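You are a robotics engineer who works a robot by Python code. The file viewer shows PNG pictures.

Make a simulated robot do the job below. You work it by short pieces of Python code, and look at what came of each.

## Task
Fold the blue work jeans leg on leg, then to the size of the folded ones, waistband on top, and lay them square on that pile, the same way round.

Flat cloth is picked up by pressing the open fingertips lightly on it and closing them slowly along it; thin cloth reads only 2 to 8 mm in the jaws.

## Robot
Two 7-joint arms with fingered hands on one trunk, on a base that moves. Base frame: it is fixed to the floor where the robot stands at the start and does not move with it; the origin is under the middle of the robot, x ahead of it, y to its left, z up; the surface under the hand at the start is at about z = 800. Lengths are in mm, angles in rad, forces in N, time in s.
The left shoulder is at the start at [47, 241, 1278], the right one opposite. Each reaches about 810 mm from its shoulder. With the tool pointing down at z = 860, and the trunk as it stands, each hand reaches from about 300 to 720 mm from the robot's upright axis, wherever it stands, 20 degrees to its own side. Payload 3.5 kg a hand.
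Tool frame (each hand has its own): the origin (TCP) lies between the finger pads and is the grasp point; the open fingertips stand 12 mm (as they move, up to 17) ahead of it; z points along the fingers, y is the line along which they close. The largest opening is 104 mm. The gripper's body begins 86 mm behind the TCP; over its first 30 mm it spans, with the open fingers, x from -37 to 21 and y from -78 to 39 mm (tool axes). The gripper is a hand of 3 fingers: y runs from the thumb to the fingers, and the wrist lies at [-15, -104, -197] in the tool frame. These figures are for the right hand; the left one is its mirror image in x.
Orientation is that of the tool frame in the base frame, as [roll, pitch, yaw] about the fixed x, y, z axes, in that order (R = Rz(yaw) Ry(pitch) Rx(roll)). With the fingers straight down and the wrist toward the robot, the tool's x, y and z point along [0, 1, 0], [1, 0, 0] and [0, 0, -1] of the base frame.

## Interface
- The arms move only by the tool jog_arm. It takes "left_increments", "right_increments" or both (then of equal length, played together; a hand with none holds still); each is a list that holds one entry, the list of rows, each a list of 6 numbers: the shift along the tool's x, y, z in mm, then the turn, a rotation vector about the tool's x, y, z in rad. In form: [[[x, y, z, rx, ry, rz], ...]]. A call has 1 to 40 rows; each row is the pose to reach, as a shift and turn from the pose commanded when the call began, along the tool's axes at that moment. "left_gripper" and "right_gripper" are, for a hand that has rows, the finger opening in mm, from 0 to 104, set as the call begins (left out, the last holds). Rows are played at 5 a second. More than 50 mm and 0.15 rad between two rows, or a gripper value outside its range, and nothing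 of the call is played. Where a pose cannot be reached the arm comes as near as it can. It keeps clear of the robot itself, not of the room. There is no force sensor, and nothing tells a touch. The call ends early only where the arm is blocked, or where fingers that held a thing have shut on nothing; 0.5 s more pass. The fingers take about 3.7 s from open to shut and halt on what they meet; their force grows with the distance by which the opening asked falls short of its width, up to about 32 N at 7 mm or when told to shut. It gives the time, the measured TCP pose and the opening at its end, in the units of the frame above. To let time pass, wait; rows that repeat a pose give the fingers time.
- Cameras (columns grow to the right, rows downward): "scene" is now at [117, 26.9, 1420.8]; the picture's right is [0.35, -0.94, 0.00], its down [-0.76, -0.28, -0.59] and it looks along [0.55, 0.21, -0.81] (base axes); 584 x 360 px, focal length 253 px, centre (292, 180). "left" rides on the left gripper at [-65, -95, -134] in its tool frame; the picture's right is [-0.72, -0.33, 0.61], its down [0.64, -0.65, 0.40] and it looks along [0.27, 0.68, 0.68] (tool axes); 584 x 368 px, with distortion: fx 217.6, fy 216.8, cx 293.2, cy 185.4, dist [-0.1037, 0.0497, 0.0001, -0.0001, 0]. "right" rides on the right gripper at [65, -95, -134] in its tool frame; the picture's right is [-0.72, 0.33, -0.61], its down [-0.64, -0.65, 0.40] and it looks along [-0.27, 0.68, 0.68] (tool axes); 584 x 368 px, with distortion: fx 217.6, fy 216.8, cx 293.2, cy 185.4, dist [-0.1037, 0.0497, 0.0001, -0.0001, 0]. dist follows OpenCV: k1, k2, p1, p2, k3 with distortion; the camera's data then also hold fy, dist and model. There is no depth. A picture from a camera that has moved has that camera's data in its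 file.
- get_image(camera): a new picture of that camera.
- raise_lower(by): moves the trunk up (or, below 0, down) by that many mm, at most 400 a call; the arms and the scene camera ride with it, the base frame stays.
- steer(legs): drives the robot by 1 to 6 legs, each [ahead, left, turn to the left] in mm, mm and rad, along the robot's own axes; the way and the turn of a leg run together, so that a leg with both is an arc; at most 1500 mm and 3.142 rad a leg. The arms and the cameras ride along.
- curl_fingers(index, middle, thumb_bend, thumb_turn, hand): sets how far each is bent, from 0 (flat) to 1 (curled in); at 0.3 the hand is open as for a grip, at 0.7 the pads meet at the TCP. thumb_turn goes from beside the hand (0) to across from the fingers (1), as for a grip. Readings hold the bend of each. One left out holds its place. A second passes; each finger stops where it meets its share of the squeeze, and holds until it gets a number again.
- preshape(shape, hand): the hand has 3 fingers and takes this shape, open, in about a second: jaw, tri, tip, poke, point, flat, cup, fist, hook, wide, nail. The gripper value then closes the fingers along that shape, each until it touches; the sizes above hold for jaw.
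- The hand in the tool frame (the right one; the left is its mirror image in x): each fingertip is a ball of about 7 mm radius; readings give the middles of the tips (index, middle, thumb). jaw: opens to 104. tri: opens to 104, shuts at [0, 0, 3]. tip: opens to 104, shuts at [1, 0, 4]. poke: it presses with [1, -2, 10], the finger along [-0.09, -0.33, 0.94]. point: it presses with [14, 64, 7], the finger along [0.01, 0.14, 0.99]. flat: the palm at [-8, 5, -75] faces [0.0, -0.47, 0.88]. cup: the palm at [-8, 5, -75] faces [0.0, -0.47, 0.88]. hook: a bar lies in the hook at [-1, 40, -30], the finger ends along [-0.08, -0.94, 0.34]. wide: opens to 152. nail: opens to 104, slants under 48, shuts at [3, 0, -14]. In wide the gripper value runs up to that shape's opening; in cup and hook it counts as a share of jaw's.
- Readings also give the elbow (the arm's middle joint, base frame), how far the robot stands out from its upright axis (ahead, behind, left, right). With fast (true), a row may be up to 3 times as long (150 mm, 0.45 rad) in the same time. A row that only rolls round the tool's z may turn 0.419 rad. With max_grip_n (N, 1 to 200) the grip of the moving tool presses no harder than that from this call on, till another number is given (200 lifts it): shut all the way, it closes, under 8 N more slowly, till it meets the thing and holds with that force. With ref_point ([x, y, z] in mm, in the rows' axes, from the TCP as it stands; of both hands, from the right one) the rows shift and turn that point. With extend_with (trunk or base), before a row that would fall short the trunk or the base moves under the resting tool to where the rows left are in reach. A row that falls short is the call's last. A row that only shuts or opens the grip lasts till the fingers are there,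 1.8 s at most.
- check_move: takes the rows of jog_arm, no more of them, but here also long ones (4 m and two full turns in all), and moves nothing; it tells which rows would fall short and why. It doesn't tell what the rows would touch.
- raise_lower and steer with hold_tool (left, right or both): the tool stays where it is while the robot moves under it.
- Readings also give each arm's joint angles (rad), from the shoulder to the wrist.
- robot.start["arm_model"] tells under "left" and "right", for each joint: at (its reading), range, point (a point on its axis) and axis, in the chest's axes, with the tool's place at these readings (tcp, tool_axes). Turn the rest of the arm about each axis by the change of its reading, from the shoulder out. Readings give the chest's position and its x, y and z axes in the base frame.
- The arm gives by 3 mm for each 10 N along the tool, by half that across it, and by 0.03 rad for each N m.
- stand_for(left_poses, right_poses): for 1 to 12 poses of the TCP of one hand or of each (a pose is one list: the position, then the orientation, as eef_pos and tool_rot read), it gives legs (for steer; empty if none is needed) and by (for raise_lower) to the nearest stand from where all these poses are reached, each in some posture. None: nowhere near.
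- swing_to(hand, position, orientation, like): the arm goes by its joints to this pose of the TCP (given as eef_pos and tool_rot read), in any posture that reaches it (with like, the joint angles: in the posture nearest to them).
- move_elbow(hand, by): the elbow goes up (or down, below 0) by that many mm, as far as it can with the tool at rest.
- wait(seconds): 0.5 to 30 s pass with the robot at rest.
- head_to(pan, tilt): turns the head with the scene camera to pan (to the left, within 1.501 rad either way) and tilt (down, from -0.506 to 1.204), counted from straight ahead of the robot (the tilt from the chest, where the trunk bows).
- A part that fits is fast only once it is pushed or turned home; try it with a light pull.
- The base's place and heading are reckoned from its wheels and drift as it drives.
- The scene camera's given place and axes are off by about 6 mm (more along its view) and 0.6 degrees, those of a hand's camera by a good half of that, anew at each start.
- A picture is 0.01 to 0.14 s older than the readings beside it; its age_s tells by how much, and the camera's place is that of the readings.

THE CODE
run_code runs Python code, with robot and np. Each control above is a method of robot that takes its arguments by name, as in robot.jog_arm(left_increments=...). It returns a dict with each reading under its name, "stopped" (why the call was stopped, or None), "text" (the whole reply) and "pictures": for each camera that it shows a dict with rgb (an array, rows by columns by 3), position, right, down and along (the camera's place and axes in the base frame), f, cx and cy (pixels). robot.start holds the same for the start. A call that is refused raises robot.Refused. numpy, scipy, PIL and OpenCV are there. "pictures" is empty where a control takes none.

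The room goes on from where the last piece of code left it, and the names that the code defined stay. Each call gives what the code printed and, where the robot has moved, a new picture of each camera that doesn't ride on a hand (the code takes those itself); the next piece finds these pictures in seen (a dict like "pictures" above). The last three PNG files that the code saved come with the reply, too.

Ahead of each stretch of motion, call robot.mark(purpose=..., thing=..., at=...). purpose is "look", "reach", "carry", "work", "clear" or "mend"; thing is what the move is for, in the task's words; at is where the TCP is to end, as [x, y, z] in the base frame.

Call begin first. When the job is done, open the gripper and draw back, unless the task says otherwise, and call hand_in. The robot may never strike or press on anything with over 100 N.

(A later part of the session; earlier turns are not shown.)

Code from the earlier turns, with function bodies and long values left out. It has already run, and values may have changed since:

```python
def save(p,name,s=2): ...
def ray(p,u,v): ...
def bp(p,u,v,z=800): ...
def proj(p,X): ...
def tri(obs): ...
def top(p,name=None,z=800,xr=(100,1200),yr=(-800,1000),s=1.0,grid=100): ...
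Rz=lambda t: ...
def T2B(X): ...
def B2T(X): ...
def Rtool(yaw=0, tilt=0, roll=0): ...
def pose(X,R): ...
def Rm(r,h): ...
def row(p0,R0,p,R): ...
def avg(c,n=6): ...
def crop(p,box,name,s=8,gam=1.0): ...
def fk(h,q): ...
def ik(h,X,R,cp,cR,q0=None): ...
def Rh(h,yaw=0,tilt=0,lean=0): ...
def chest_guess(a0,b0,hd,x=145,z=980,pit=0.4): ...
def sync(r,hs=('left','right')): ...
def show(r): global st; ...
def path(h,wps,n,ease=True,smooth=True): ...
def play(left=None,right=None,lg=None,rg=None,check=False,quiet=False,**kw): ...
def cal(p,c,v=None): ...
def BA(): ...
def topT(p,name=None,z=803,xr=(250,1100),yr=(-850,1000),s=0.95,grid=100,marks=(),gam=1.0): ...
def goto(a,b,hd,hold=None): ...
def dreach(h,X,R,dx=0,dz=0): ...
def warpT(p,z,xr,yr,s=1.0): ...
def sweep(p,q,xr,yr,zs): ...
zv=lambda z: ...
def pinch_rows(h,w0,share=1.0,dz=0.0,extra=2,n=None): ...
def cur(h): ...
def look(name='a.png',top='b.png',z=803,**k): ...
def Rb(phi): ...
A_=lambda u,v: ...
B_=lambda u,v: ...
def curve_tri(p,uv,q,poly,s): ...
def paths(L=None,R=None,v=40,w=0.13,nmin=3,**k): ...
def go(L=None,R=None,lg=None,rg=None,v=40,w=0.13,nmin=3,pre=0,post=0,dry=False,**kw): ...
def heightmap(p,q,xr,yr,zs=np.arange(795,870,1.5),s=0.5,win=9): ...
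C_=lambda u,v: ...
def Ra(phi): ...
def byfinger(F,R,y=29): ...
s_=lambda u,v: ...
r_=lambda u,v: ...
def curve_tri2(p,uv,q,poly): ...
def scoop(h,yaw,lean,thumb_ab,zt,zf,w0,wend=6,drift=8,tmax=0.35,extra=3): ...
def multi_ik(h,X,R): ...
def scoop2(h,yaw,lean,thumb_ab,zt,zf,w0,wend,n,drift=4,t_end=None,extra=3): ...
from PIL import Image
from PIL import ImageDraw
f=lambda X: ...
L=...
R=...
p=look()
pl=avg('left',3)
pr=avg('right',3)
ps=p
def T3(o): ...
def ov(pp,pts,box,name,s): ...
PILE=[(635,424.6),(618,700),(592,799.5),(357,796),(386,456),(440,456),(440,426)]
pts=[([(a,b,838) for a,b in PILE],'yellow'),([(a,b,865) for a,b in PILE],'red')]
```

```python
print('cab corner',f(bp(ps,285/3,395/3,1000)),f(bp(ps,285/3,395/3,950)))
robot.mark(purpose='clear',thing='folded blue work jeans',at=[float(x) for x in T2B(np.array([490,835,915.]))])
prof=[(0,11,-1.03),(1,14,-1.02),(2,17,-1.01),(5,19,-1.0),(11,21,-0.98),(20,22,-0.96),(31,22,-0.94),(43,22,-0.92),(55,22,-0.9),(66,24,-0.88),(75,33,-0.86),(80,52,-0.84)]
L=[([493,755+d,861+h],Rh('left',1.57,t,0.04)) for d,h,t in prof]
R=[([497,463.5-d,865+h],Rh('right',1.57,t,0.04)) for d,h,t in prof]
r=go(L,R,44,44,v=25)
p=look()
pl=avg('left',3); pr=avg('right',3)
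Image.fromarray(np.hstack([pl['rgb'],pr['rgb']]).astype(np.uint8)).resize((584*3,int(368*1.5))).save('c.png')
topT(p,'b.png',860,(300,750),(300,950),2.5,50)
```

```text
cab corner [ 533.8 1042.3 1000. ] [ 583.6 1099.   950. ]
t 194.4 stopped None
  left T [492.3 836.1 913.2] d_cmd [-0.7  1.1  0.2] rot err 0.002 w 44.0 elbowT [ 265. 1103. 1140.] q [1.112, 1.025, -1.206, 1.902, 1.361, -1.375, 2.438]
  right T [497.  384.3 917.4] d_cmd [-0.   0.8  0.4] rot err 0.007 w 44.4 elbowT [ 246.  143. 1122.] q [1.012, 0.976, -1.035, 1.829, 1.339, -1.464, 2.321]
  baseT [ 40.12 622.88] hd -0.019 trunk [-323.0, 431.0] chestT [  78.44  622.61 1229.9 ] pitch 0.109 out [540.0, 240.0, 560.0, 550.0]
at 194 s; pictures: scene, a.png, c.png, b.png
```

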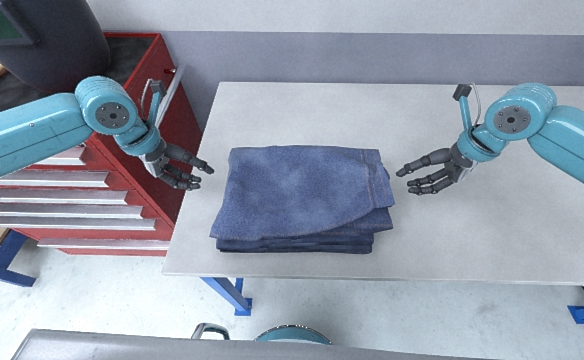

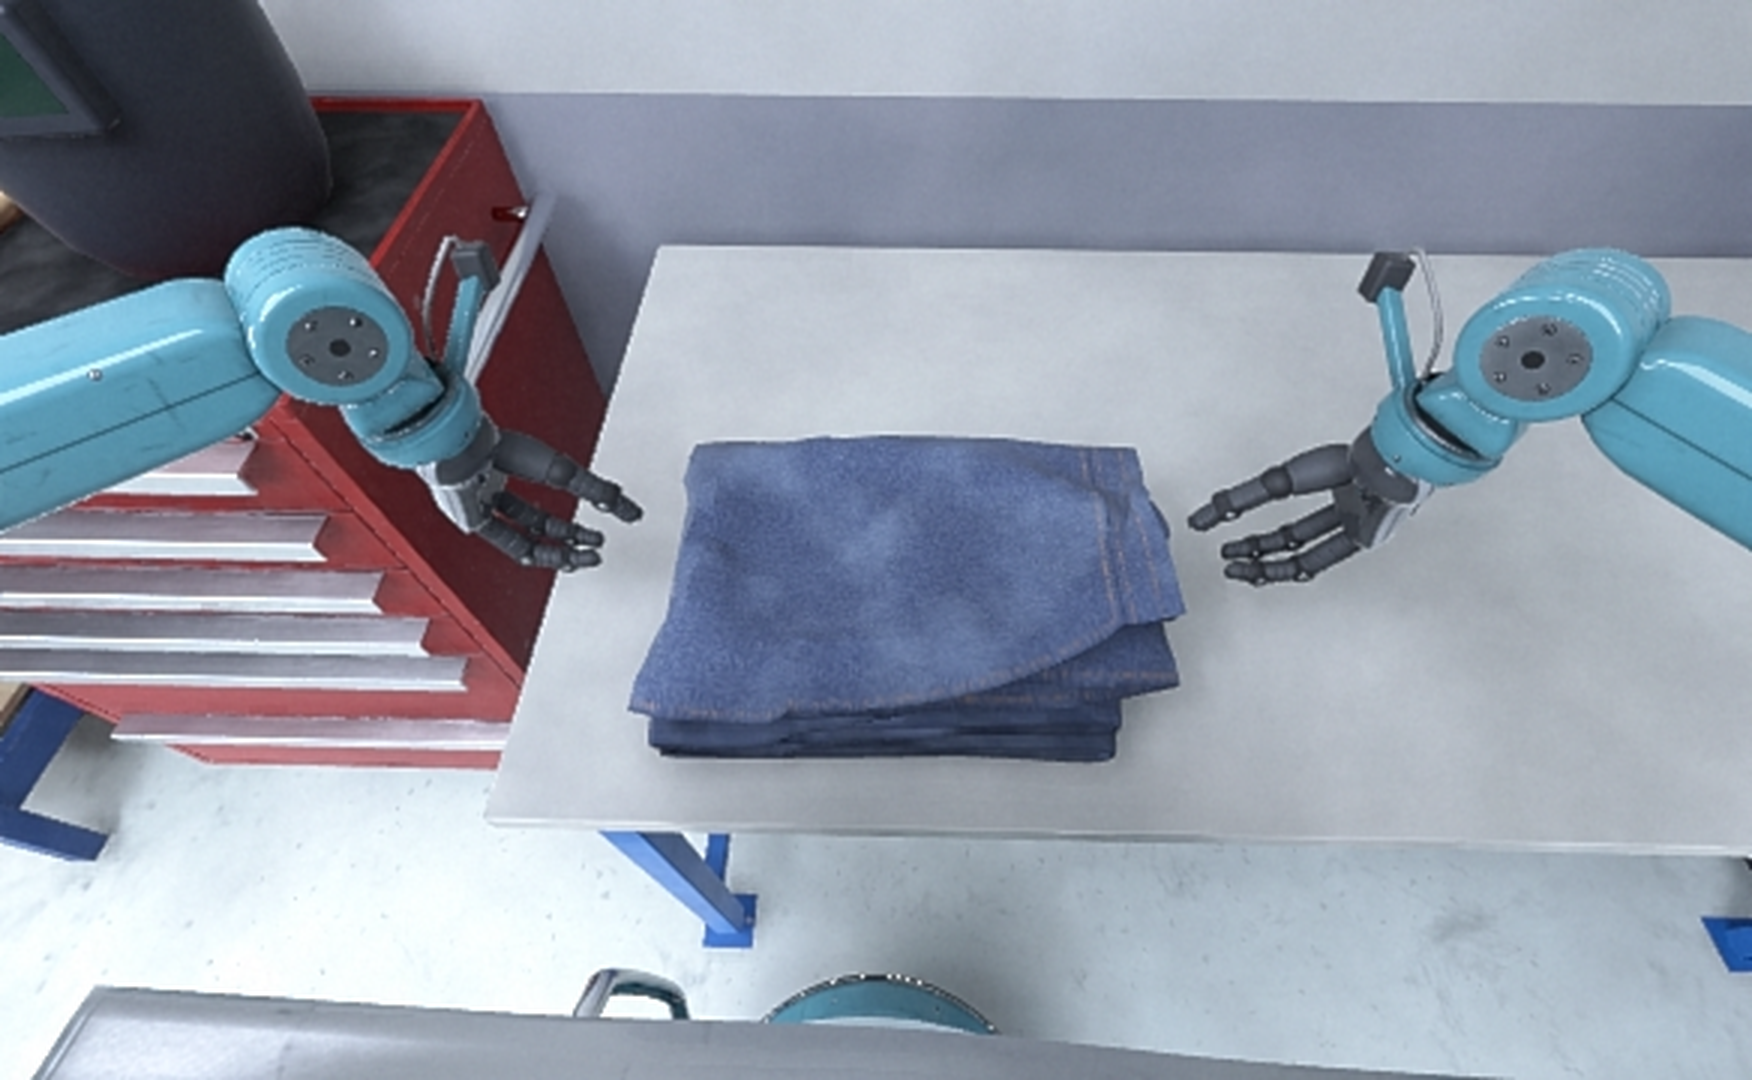

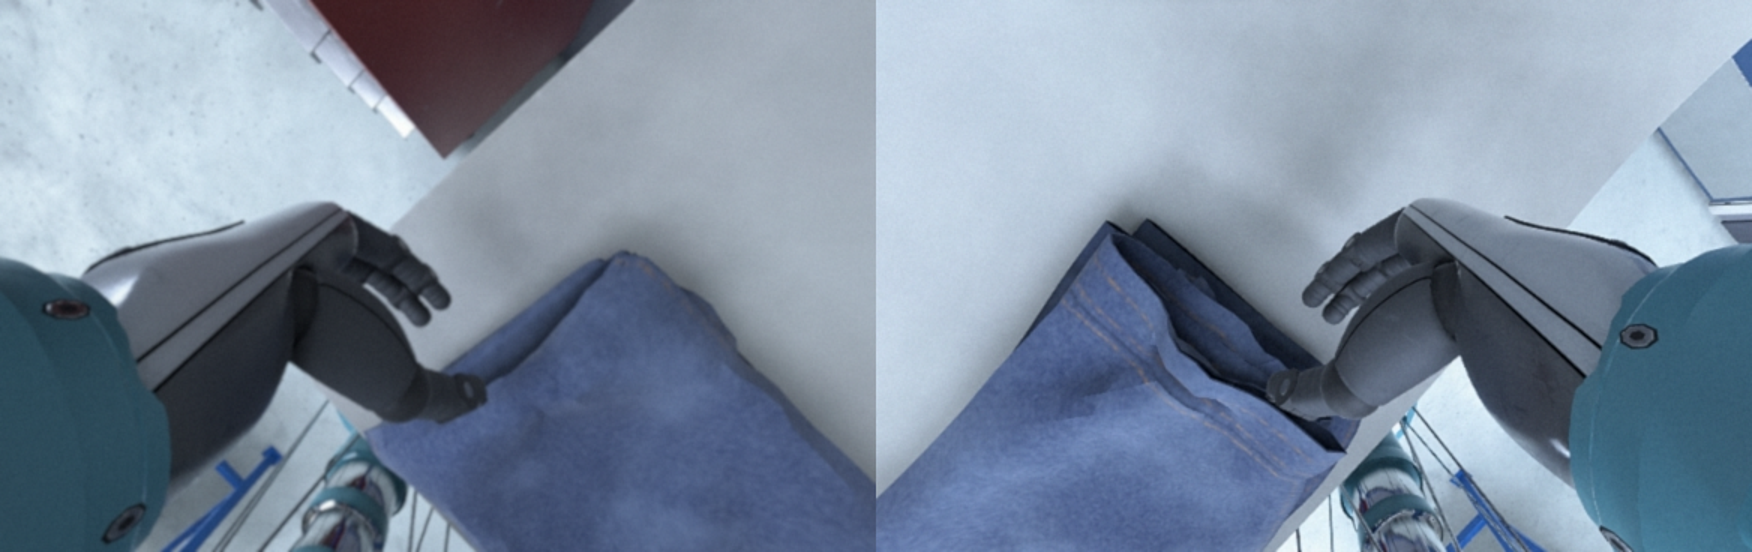

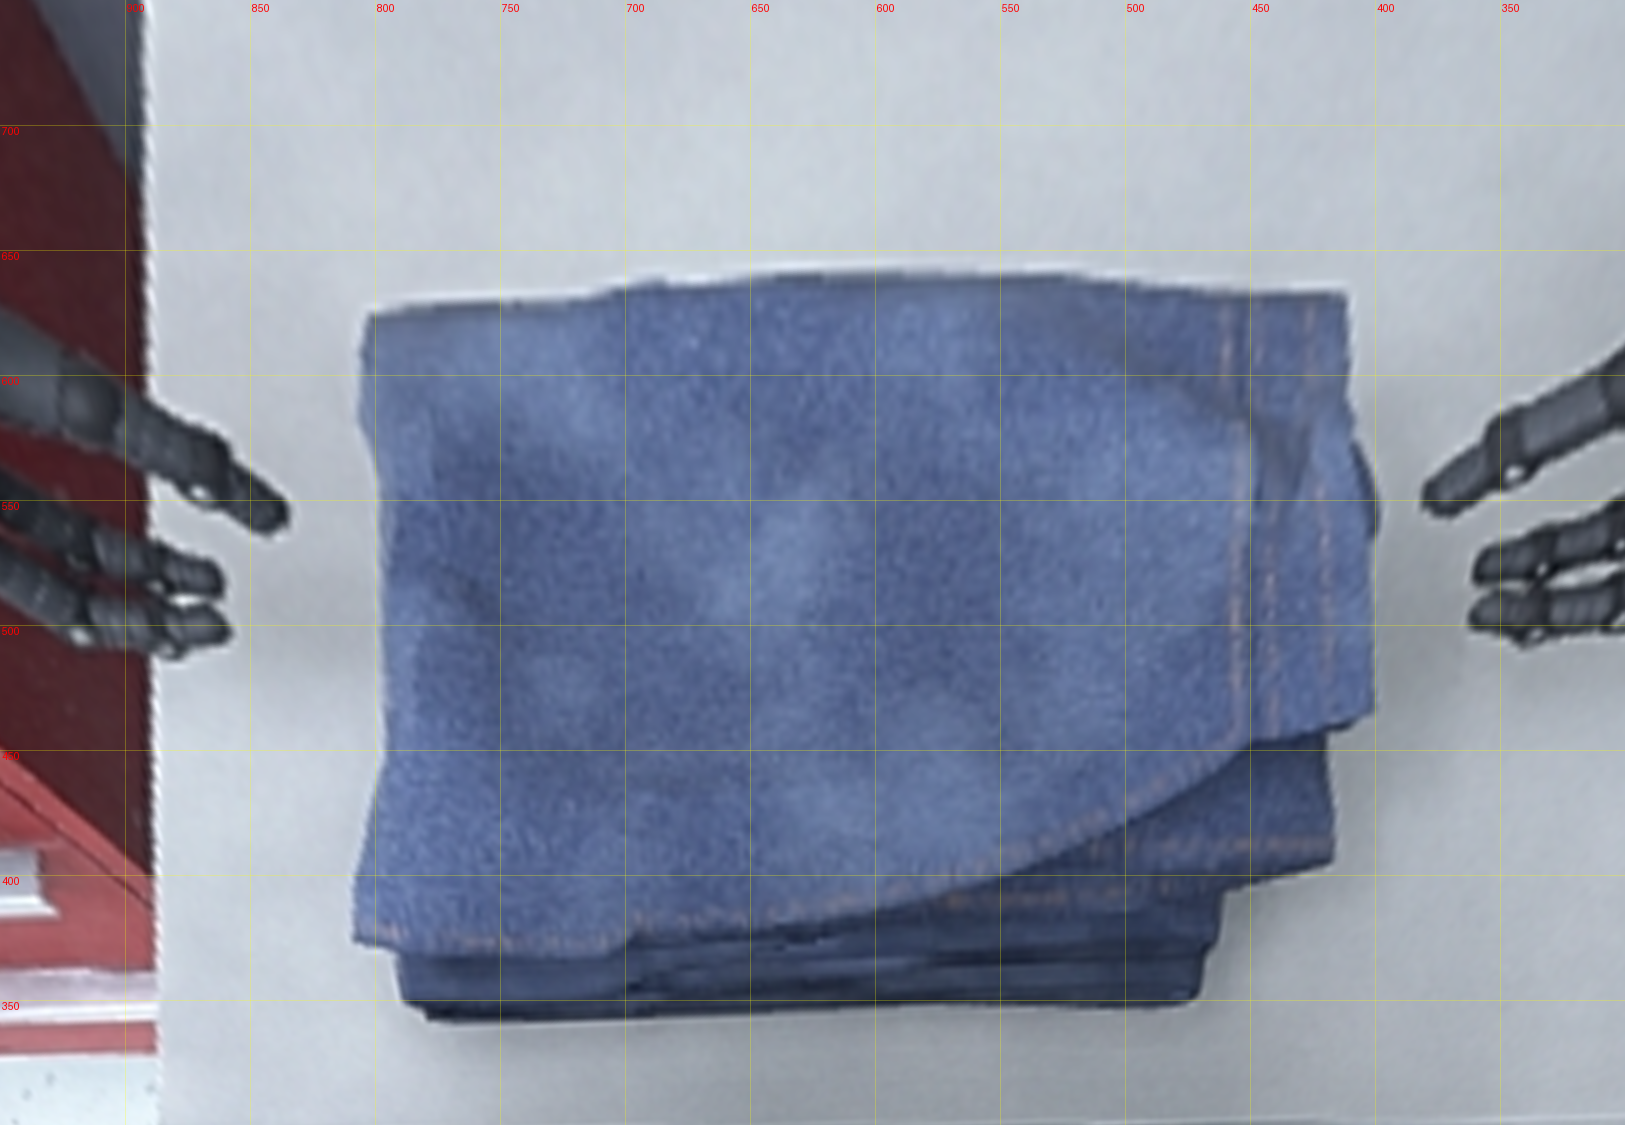

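```python
ps=avg('scene',6); pl=avg('left',6); pr=avg('right',6)
print('far right',T3([(ps,1136/3,449/3),(pr,(1113-876)/1.5,233/1.5)]))
print('far left',T3([(ps,694/3,445/3),(pl,622/1.5,251/1.5)]))
print('near left',T3([(ps,629/3,710/3),(pl,366/1.5,431/1.5)]))
print('near right',T3([(ps,1179/3,684/3),(pr,(1360-876)/1.5,421/1.5)]))
print('wb near',T3([(ps,1185/3,611/3),(pr,(1345-876)/1.5,452/1.5)]))
print('pile far right',f(bp(pr,(1108-876)/1.5,221/1.5,839)))
pts=[([(a,b,838) for a,b in PILE],'yellow'),([(a,b,870) for a,b in PILE],'red')]
ov(ps,pts,(190,120,440,280),'a.png',7); ov(pl,[],(200,140,584,368),'b.png',4); ov(pr,[],(0,120,400,368),'c.png',4)
```

```text
far right (array([618.2, 414.5, 887.5]), [[1.0, 1.5], [-6.0, 0.0]])
far left (array([603.3, 801.1, 887.9]), [[-3.3, 3.5], [16.1, 1.8]])
near left (array([380.3, 806.3, 870.5]), [[-1.5, 0.6], [2.6, 0.9]])
near right (array([409.9, 418.6, 877.4]), [[0.2, 0.1], [-0.4, 0.1]])
wb near (array([439.2, 422.8, 926.4]), [[1.1, 0.6], [-2.6, 0.7]])
pile far right [636.8 423.1 839. ]
at 194 s; pictures: a.png, b.png, c.png
```

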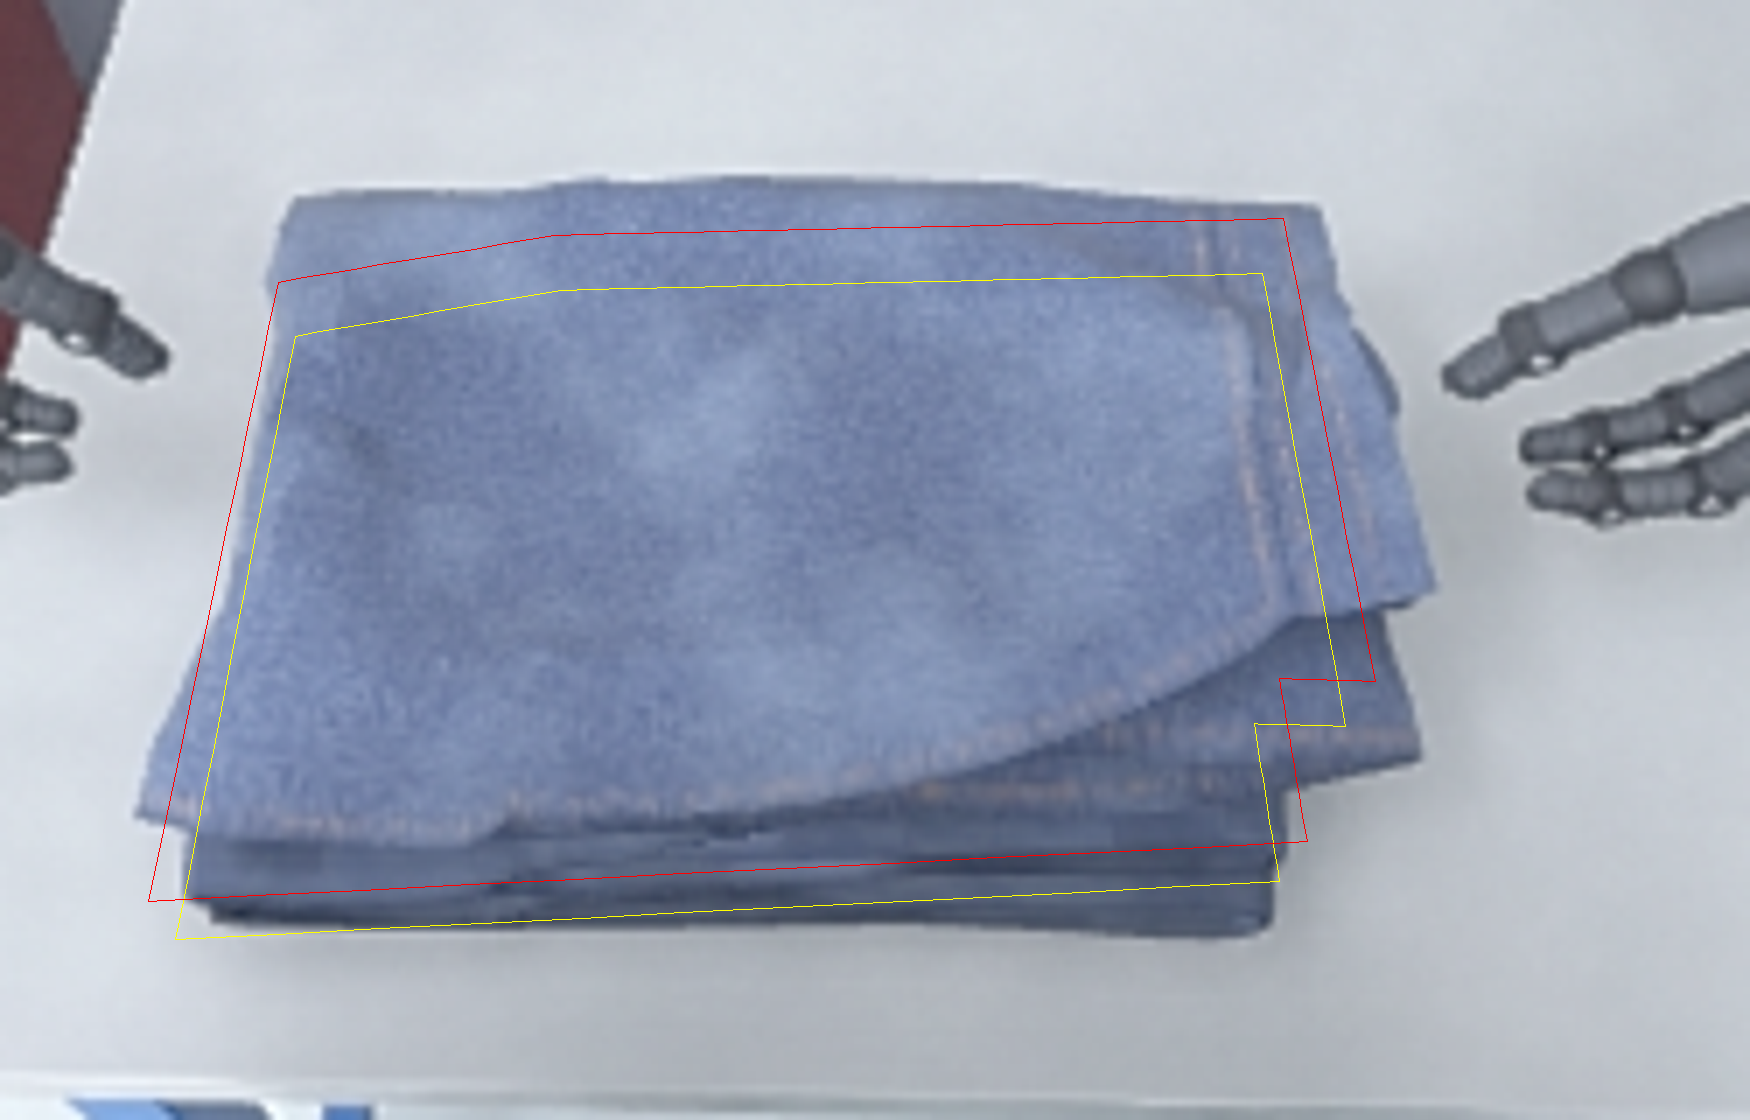

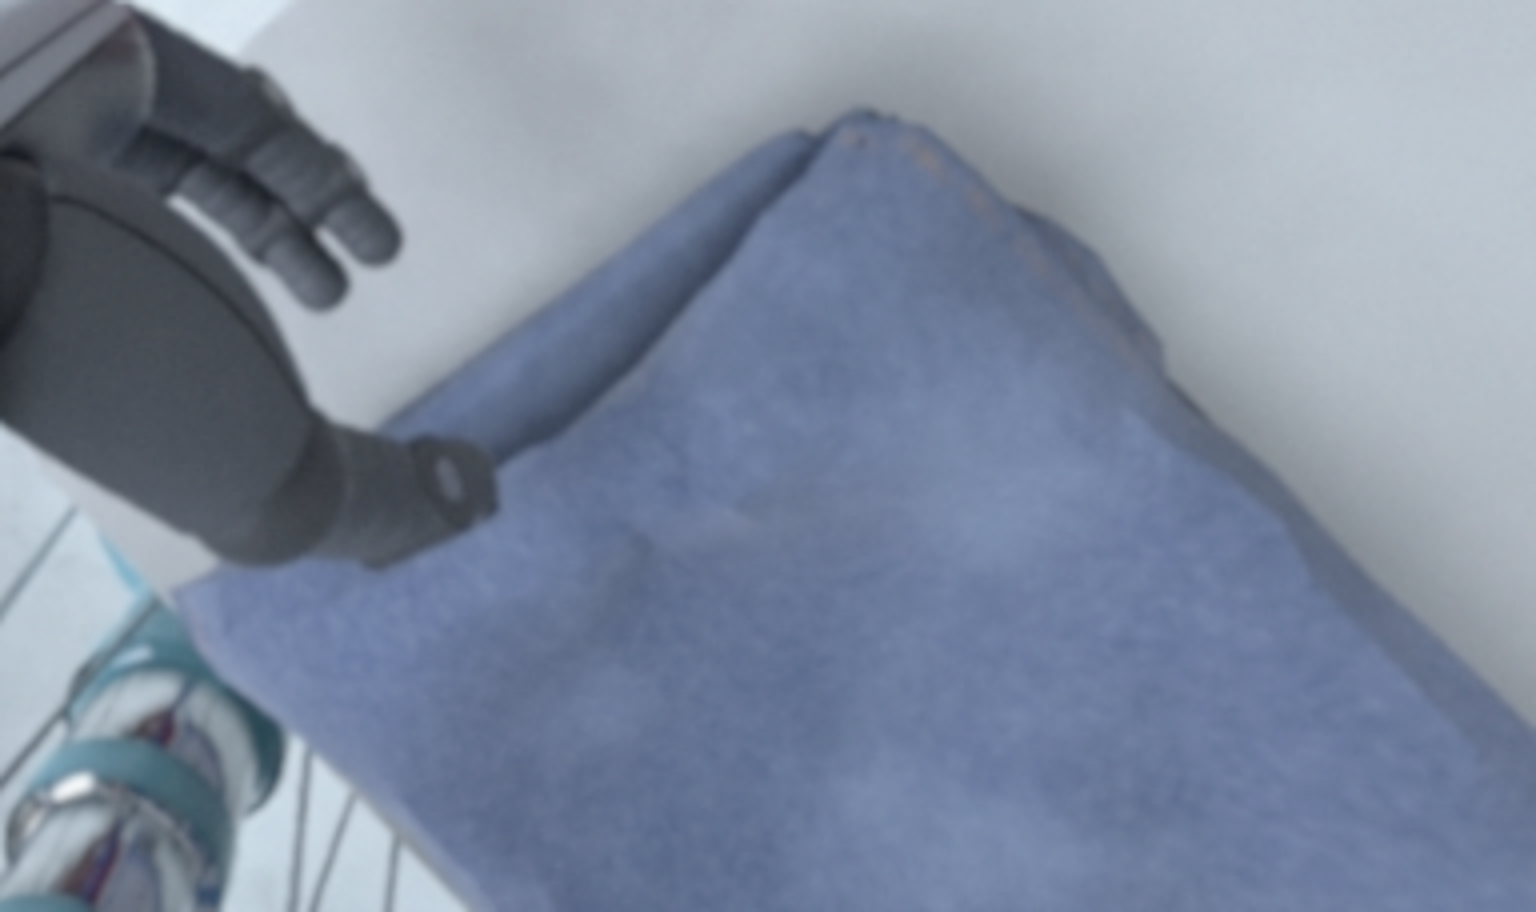

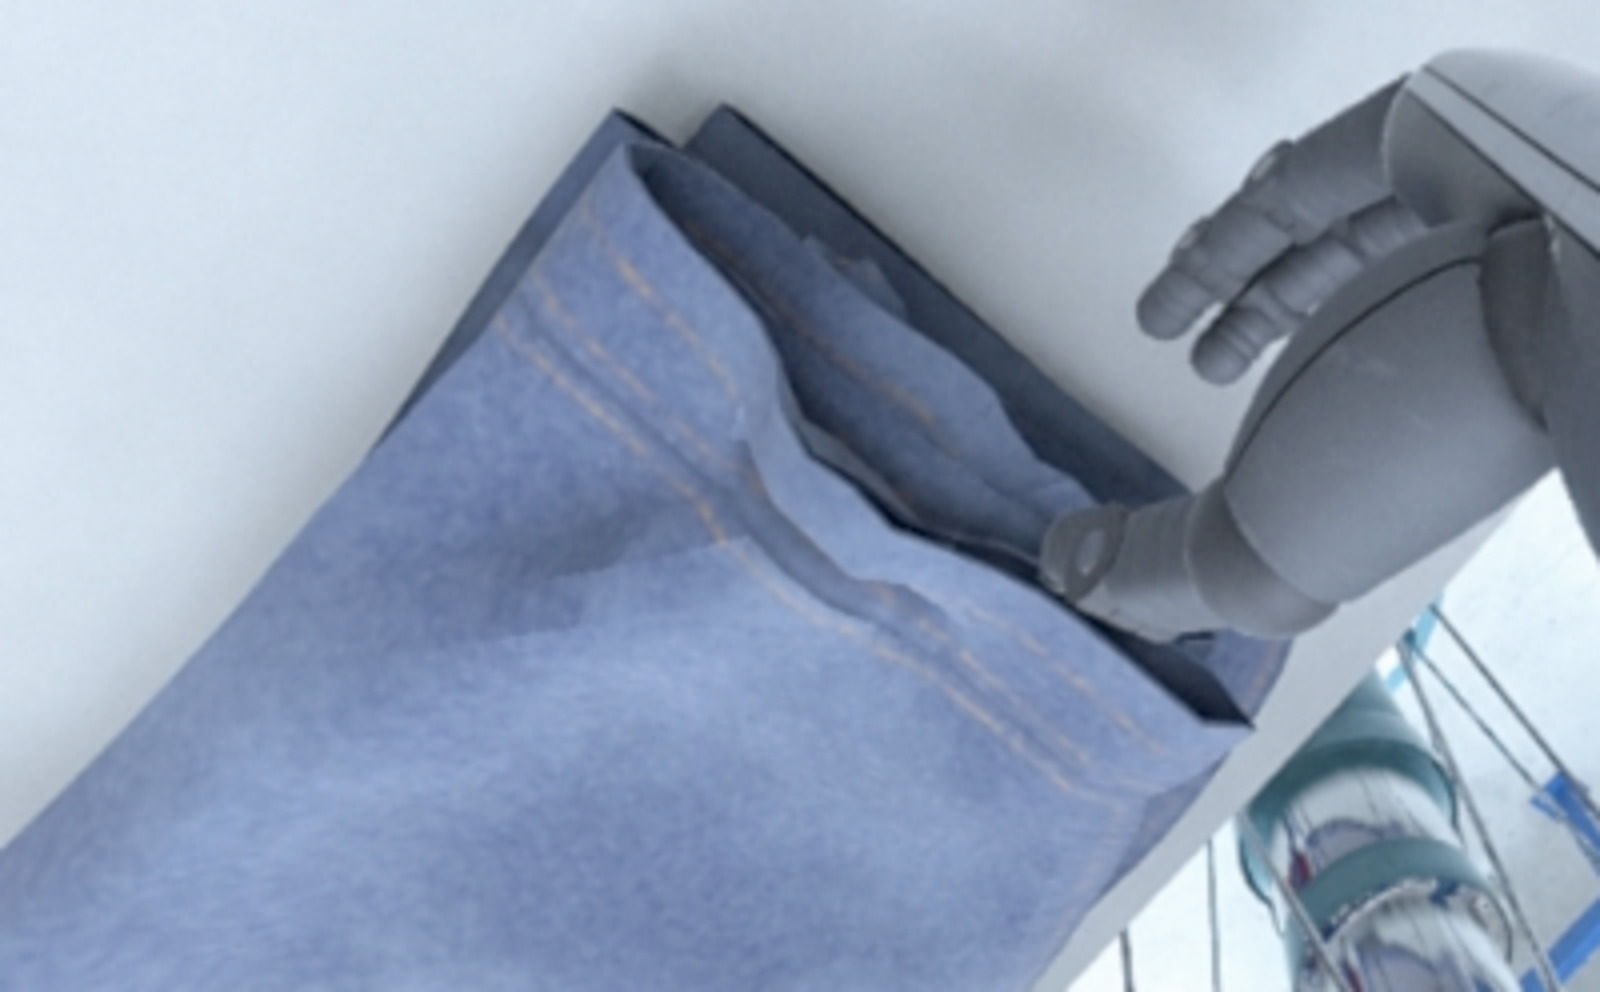

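```python
ps=cal(ps,'scene'); pl=cal(pl,'left'); pr=cal(pr,'right')
print('far right',T3([(ps,1136/3,449/3),(pr,627/4,120+146/4)]))
print('far left',T3([(ps,694/3,445/3),(pl,200+850/4,140+135/4)]))
print('near left',T3([(ps,629/3,710/3),(pl,200+174/4,140+595/4)]))
print('near right',T3([(ps,1179/3,684/3),(pr,1290/4,120+640/4)]))
print('wb near',T3([(ps,1185/3,611/3),(pr,1253/4,120+725/4)]))
print('wb near seam',T3([(ps,190+1275/7,120+605/7),(pr,1075/4,120+790/4)]))
print('wb far seam',T3([(ps,190+1200/7,120+225/7),(pr,500/4,120+322/4)]))
print('wb kink',T3([(ps,190+1232/7,120+330/7),(pr,715/4,120+525/4)]))
print('pile far right',f(bp(pr,615/4,120+108/4,839)))
pts=[([(a,b,838) for a,b in PILE],'yellow'),([(a,b,872) for a,b in PILE],'red')]
ov(ps,pts,(190,120,440,280),'a.png',7)
```

```text
far right (array([618. , 417.6, 875.1]), [[0.0, 0.0], [-0.2, -0.0]])
far left (array([596. , 801.3, 882. ]), [[-2.2, 2.3], [10.1, 1.3]])
near left (array([371.5, 807. , 864.8]), [[-0.4, 0.1], [0.6, 0.2]])
near right (array([403.1, 420.4, 867.5]), [[-0.1, -0.1], [0.2, -0.1]])
wb near (array([432.1, 425.3, 918.3]), [[0.8, 0.4], [-1.9, 0.5]])
wb near seam (array([438.6, 470.4, 899.4]), [[-1.5, -1.2], [3.8, -1.1]])
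wb far seam (array([612. , 465.2, 876.7]), [[-0.8, -1.6], [5.9, -0.1]])
wb kink (array([547.3, 466.2, 894.4]), [[-0.8, -1.0], [3.7, -0.6]])
pile far right [637.1 424.1 839. ]
at 194 s; pictures: a.png
```

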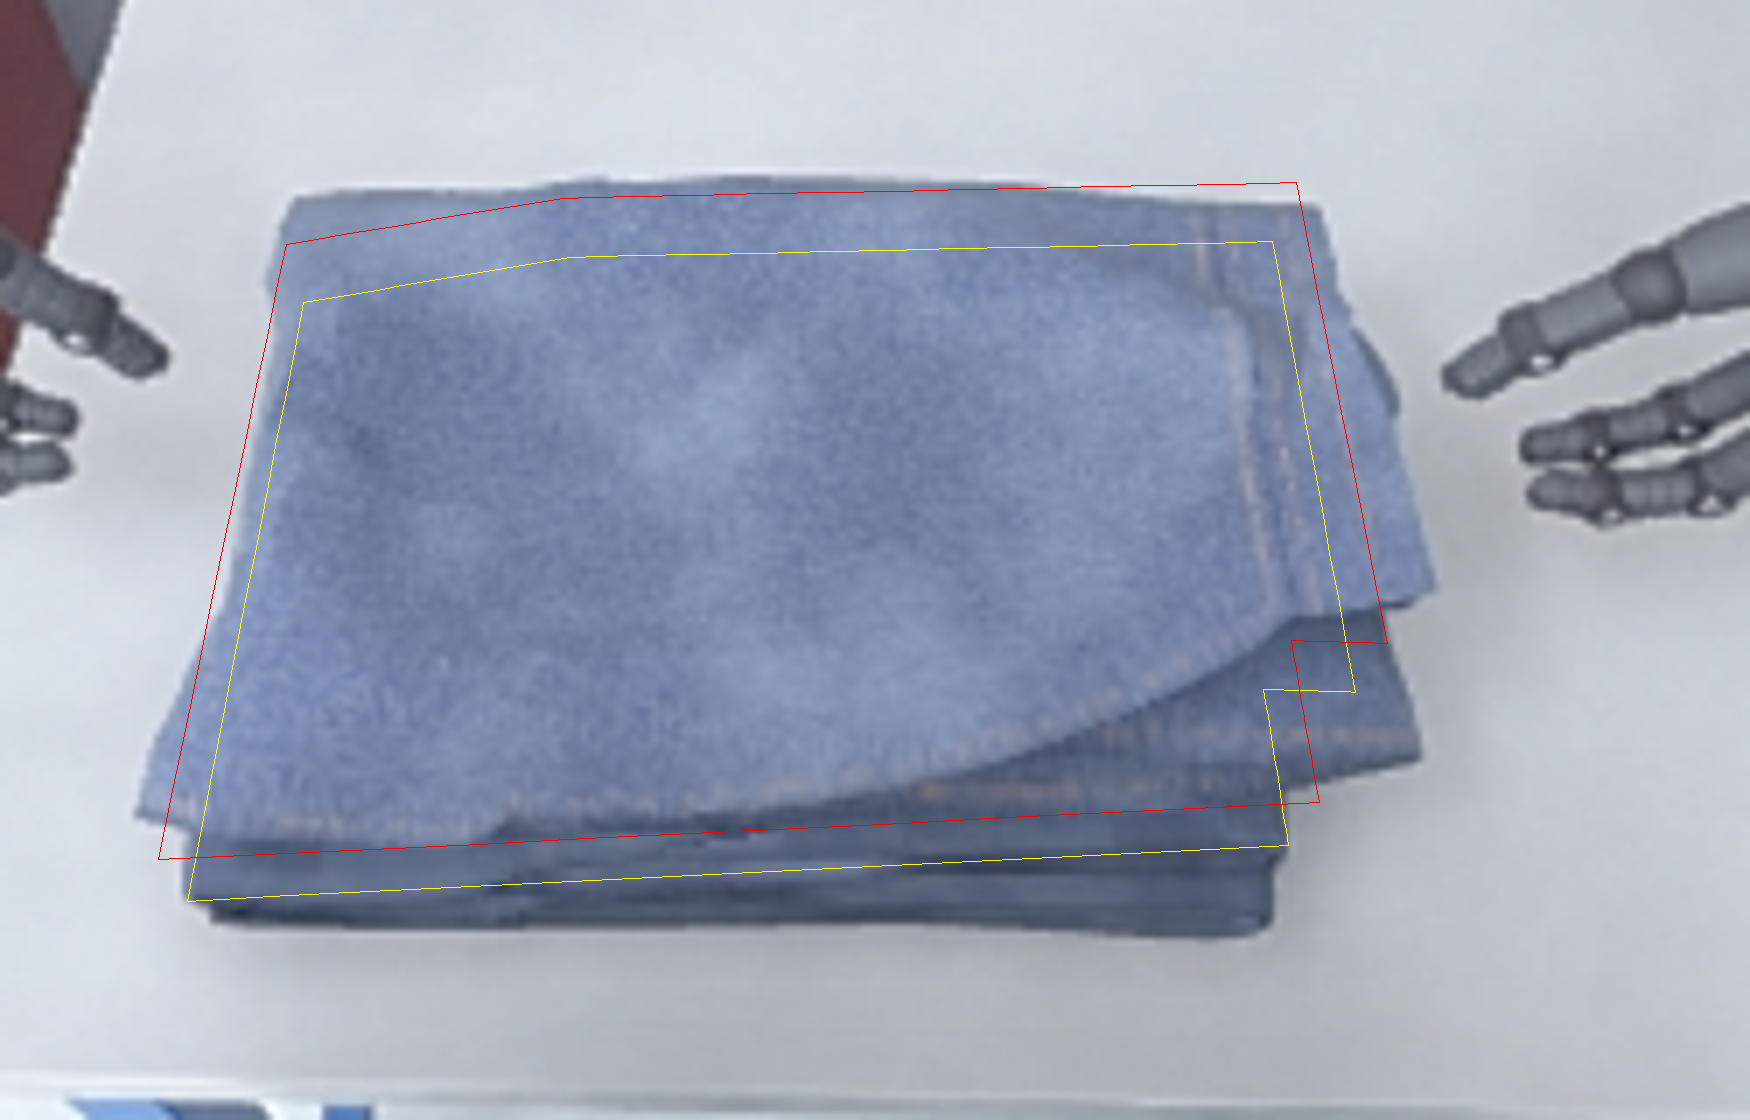

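```python
box=(200,140,584,368); s=4
im=np.clip((pl['rgb']/255.)**0.7*255,0,255).astype(np.uint8)
im=Image.fromarray(im).crop(box).resize(((box[2]-box[0])*s,(box[3]-box[1])*s),Image.BICUBIC); d=ImageDraw.Draw(im)
edge=[(268,285),(255,400),(243,500),(232,580),(205,650),(160,740)]
far=[(400,190),(590,180),(760,177),(1000,185)]
for z,col in ((860,'red'),(875,'orange'),(890,'yellow'),(905,'lime')):
    for E in (edge,far):
        q=[]
        for (u,v) in E:
            X=bp(ps,190+u/7,120+v/7,z); uu,vv=proj(pl,X); q.append(((float(uu)-box[0])*s,(float(vv)-box[1])*s))
        d.line(q,fill=col,width=1)
im.save('b.png')
```

```text
at 194 s; pictures: b.png
```

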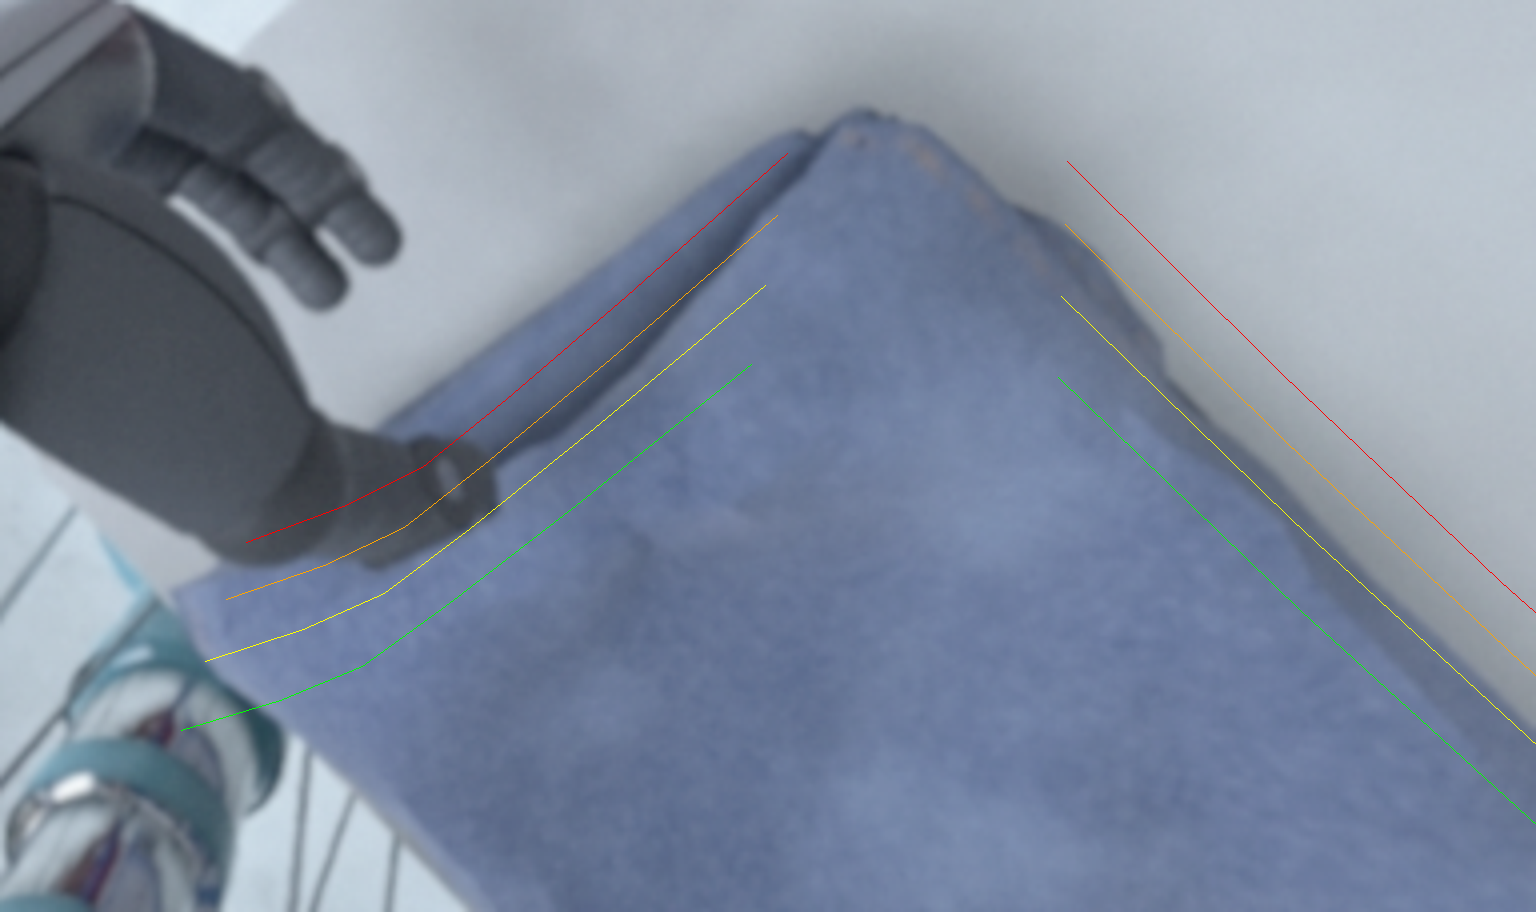

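```python
robot.mark(purpose='work',thing='waistband of the folded jeans',at=[float(x) for x in T2B(np.array([464,462,902.]))])
Rp=Rh('right',1.57,-0.88,0.04)
R=[([488,388,948],Rh('right',1.57,-0.85,0.04)),([474,415,966],Rh('right',1.57,-0.86,0.04)),([465,450,965],Rp),([464,462,948],Rp),([464,462,928],Rp),([464,462,912],Rp),([464,462,902],Rp)]
r=go(None,R,None,None,v=40)
p=look()
pr=cal(avg('right',3),'right')
ov(pr,[],(0,60,460,368),'c.png',3)
ov(p,[],(190,120,440,280),'a.png',6)
```

```text
t 196.1 stopped None
  left T [492.1 836.1 913.2] d_cmd [-0.9  1.1  0.2] rot err 0.002 w 44.0 elbowT [ 265. 1103. 1140.] q [1.11, 1.023, -1.206, 1.899, 1.361, -1.374, 2.436]
  right T [464.3 461.9 905. ] d_cmd [ 0.3 -0.1  3. ] rot err 0.007 w 42.5 elbowT [ 261.  165. 1100.] q [0.977, 0.867, -1.094, 1.977, 1.241, -1.449, 2.562]
  baseT [ 40.12 622.88] hd -0.019 trunk [-323.0, 431.0] chestT [  77.62  622.56 1230.4 ] pitch 0.108 out [520.0, 240.0, 560.0, 530.0]
at 197 s; pictures: scene, b.png, c.png, a.png
```

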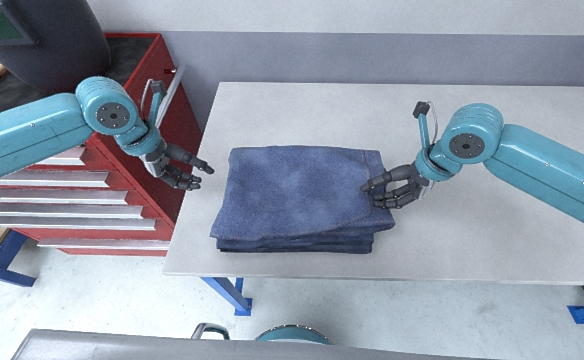

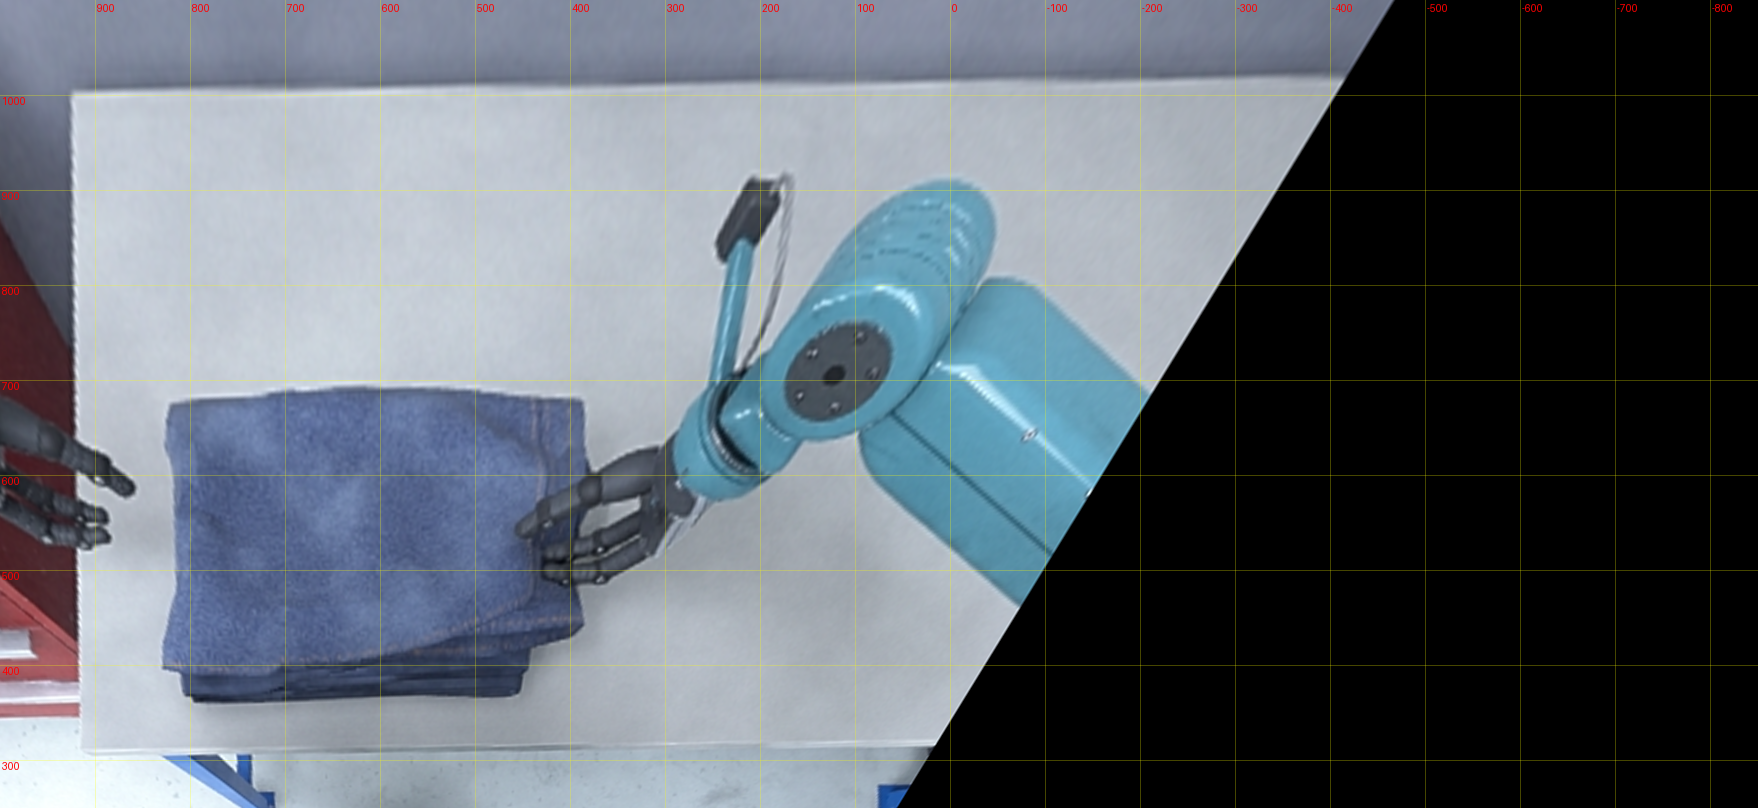

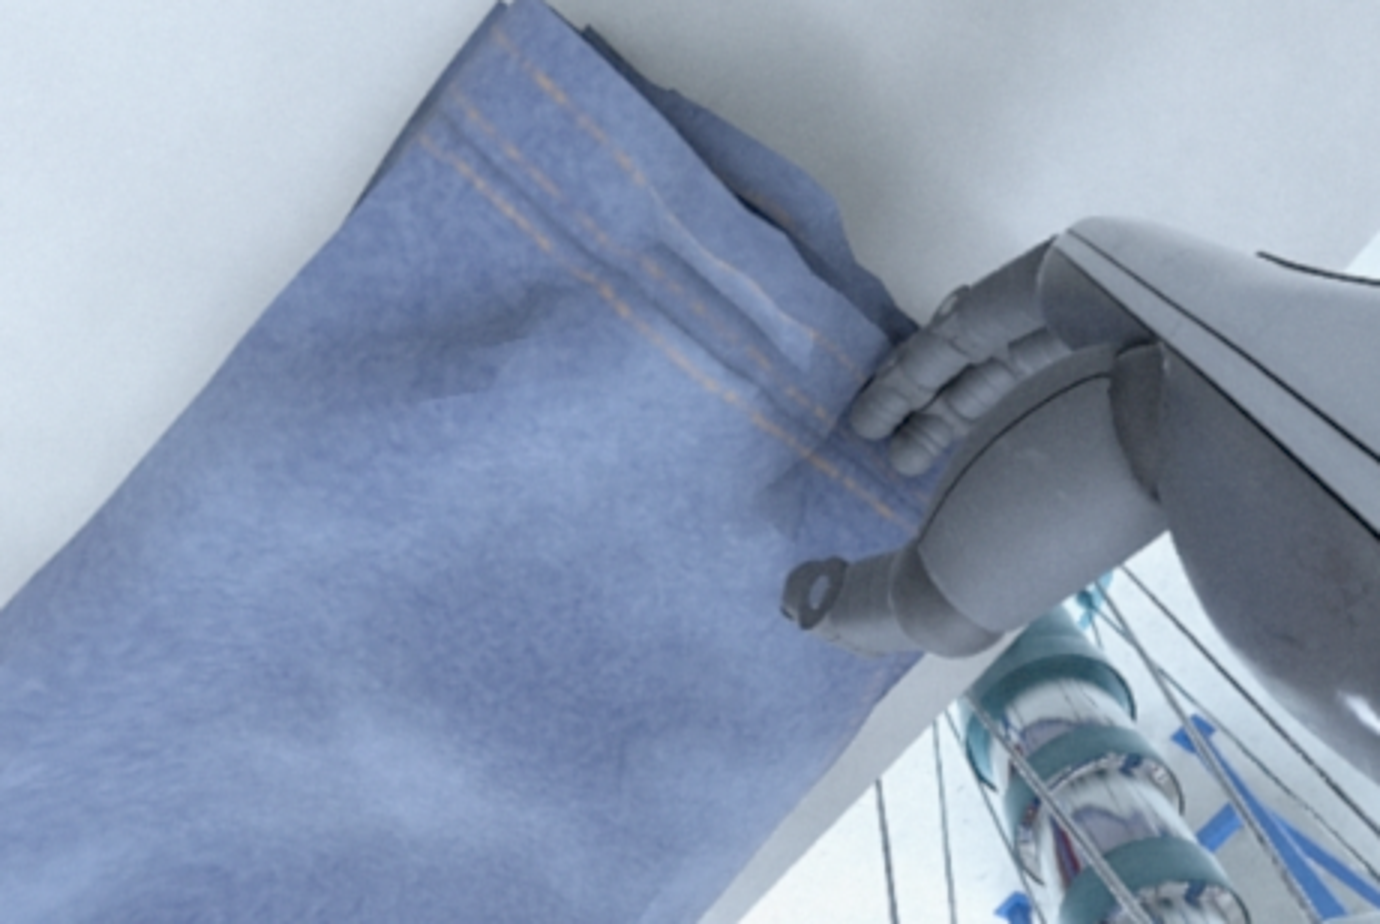

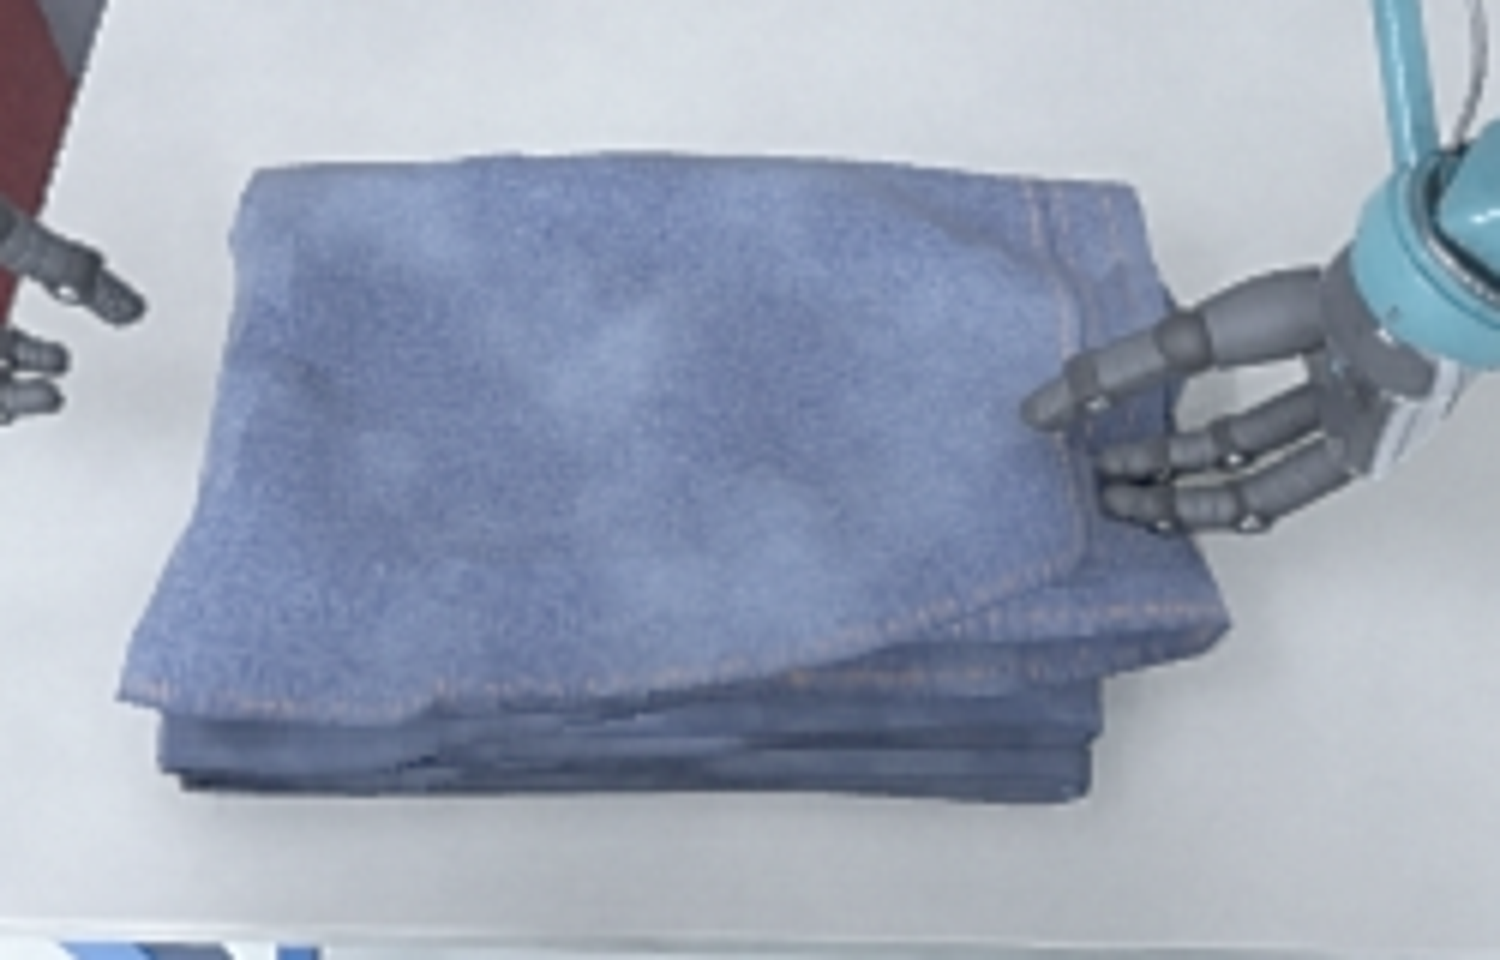

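```python
robot.mark(purpose='clear',thing='folded blue work jeans',at=[float(x) for x in T2B(np.array([470,400,985.]))])
R=[([464,462,916],Rp),([464,460,940],Rp),([465,445,968],Rp),([470,400,985],Rh('right',1.57,-0.86,0.04))]
r=go(None,R,None,None,v=40)
p=look(); ps=p
pr=cal(avg('right',4),'right')
ov(pr,[],(0,120,400,368),'c.png',4)
ov(p,[],(190,120,440,280),'a.png',7)
topT(p,'b.png',880,(300,750),(300,950),2.5,50)
```

```text
t 198.2 stopped None
  left T [492.5 836.2 913.1] d_cmd [-0.5  1.2  0.1] rot err 0.004 w 44.0 elbowT [ 265. 1103. 1140.] q [1.11, 1.023, -1.206, 1.901, 1.363, -1.374, 2.436]
  right T [469.8 400.9 985.5] d_cmd [-0.2  0.9  0.5] rot err 0.004 w 44.9 elbowT [ 244.  133. 1143.] q [1.086, 1.025, -0.955, 2.009, 1.454, -1.59, 2.459]
  baseT [ 40.14 622.98] hd -0.019 trunk [-323.0, 431.0] chestT [  78.27  622.75 1230.3 ] pitch 0.109 out [520.0, 240.0, 560.0, 560.0]
at 198 s; pictures: scene, c.png, a.png, b.png
```

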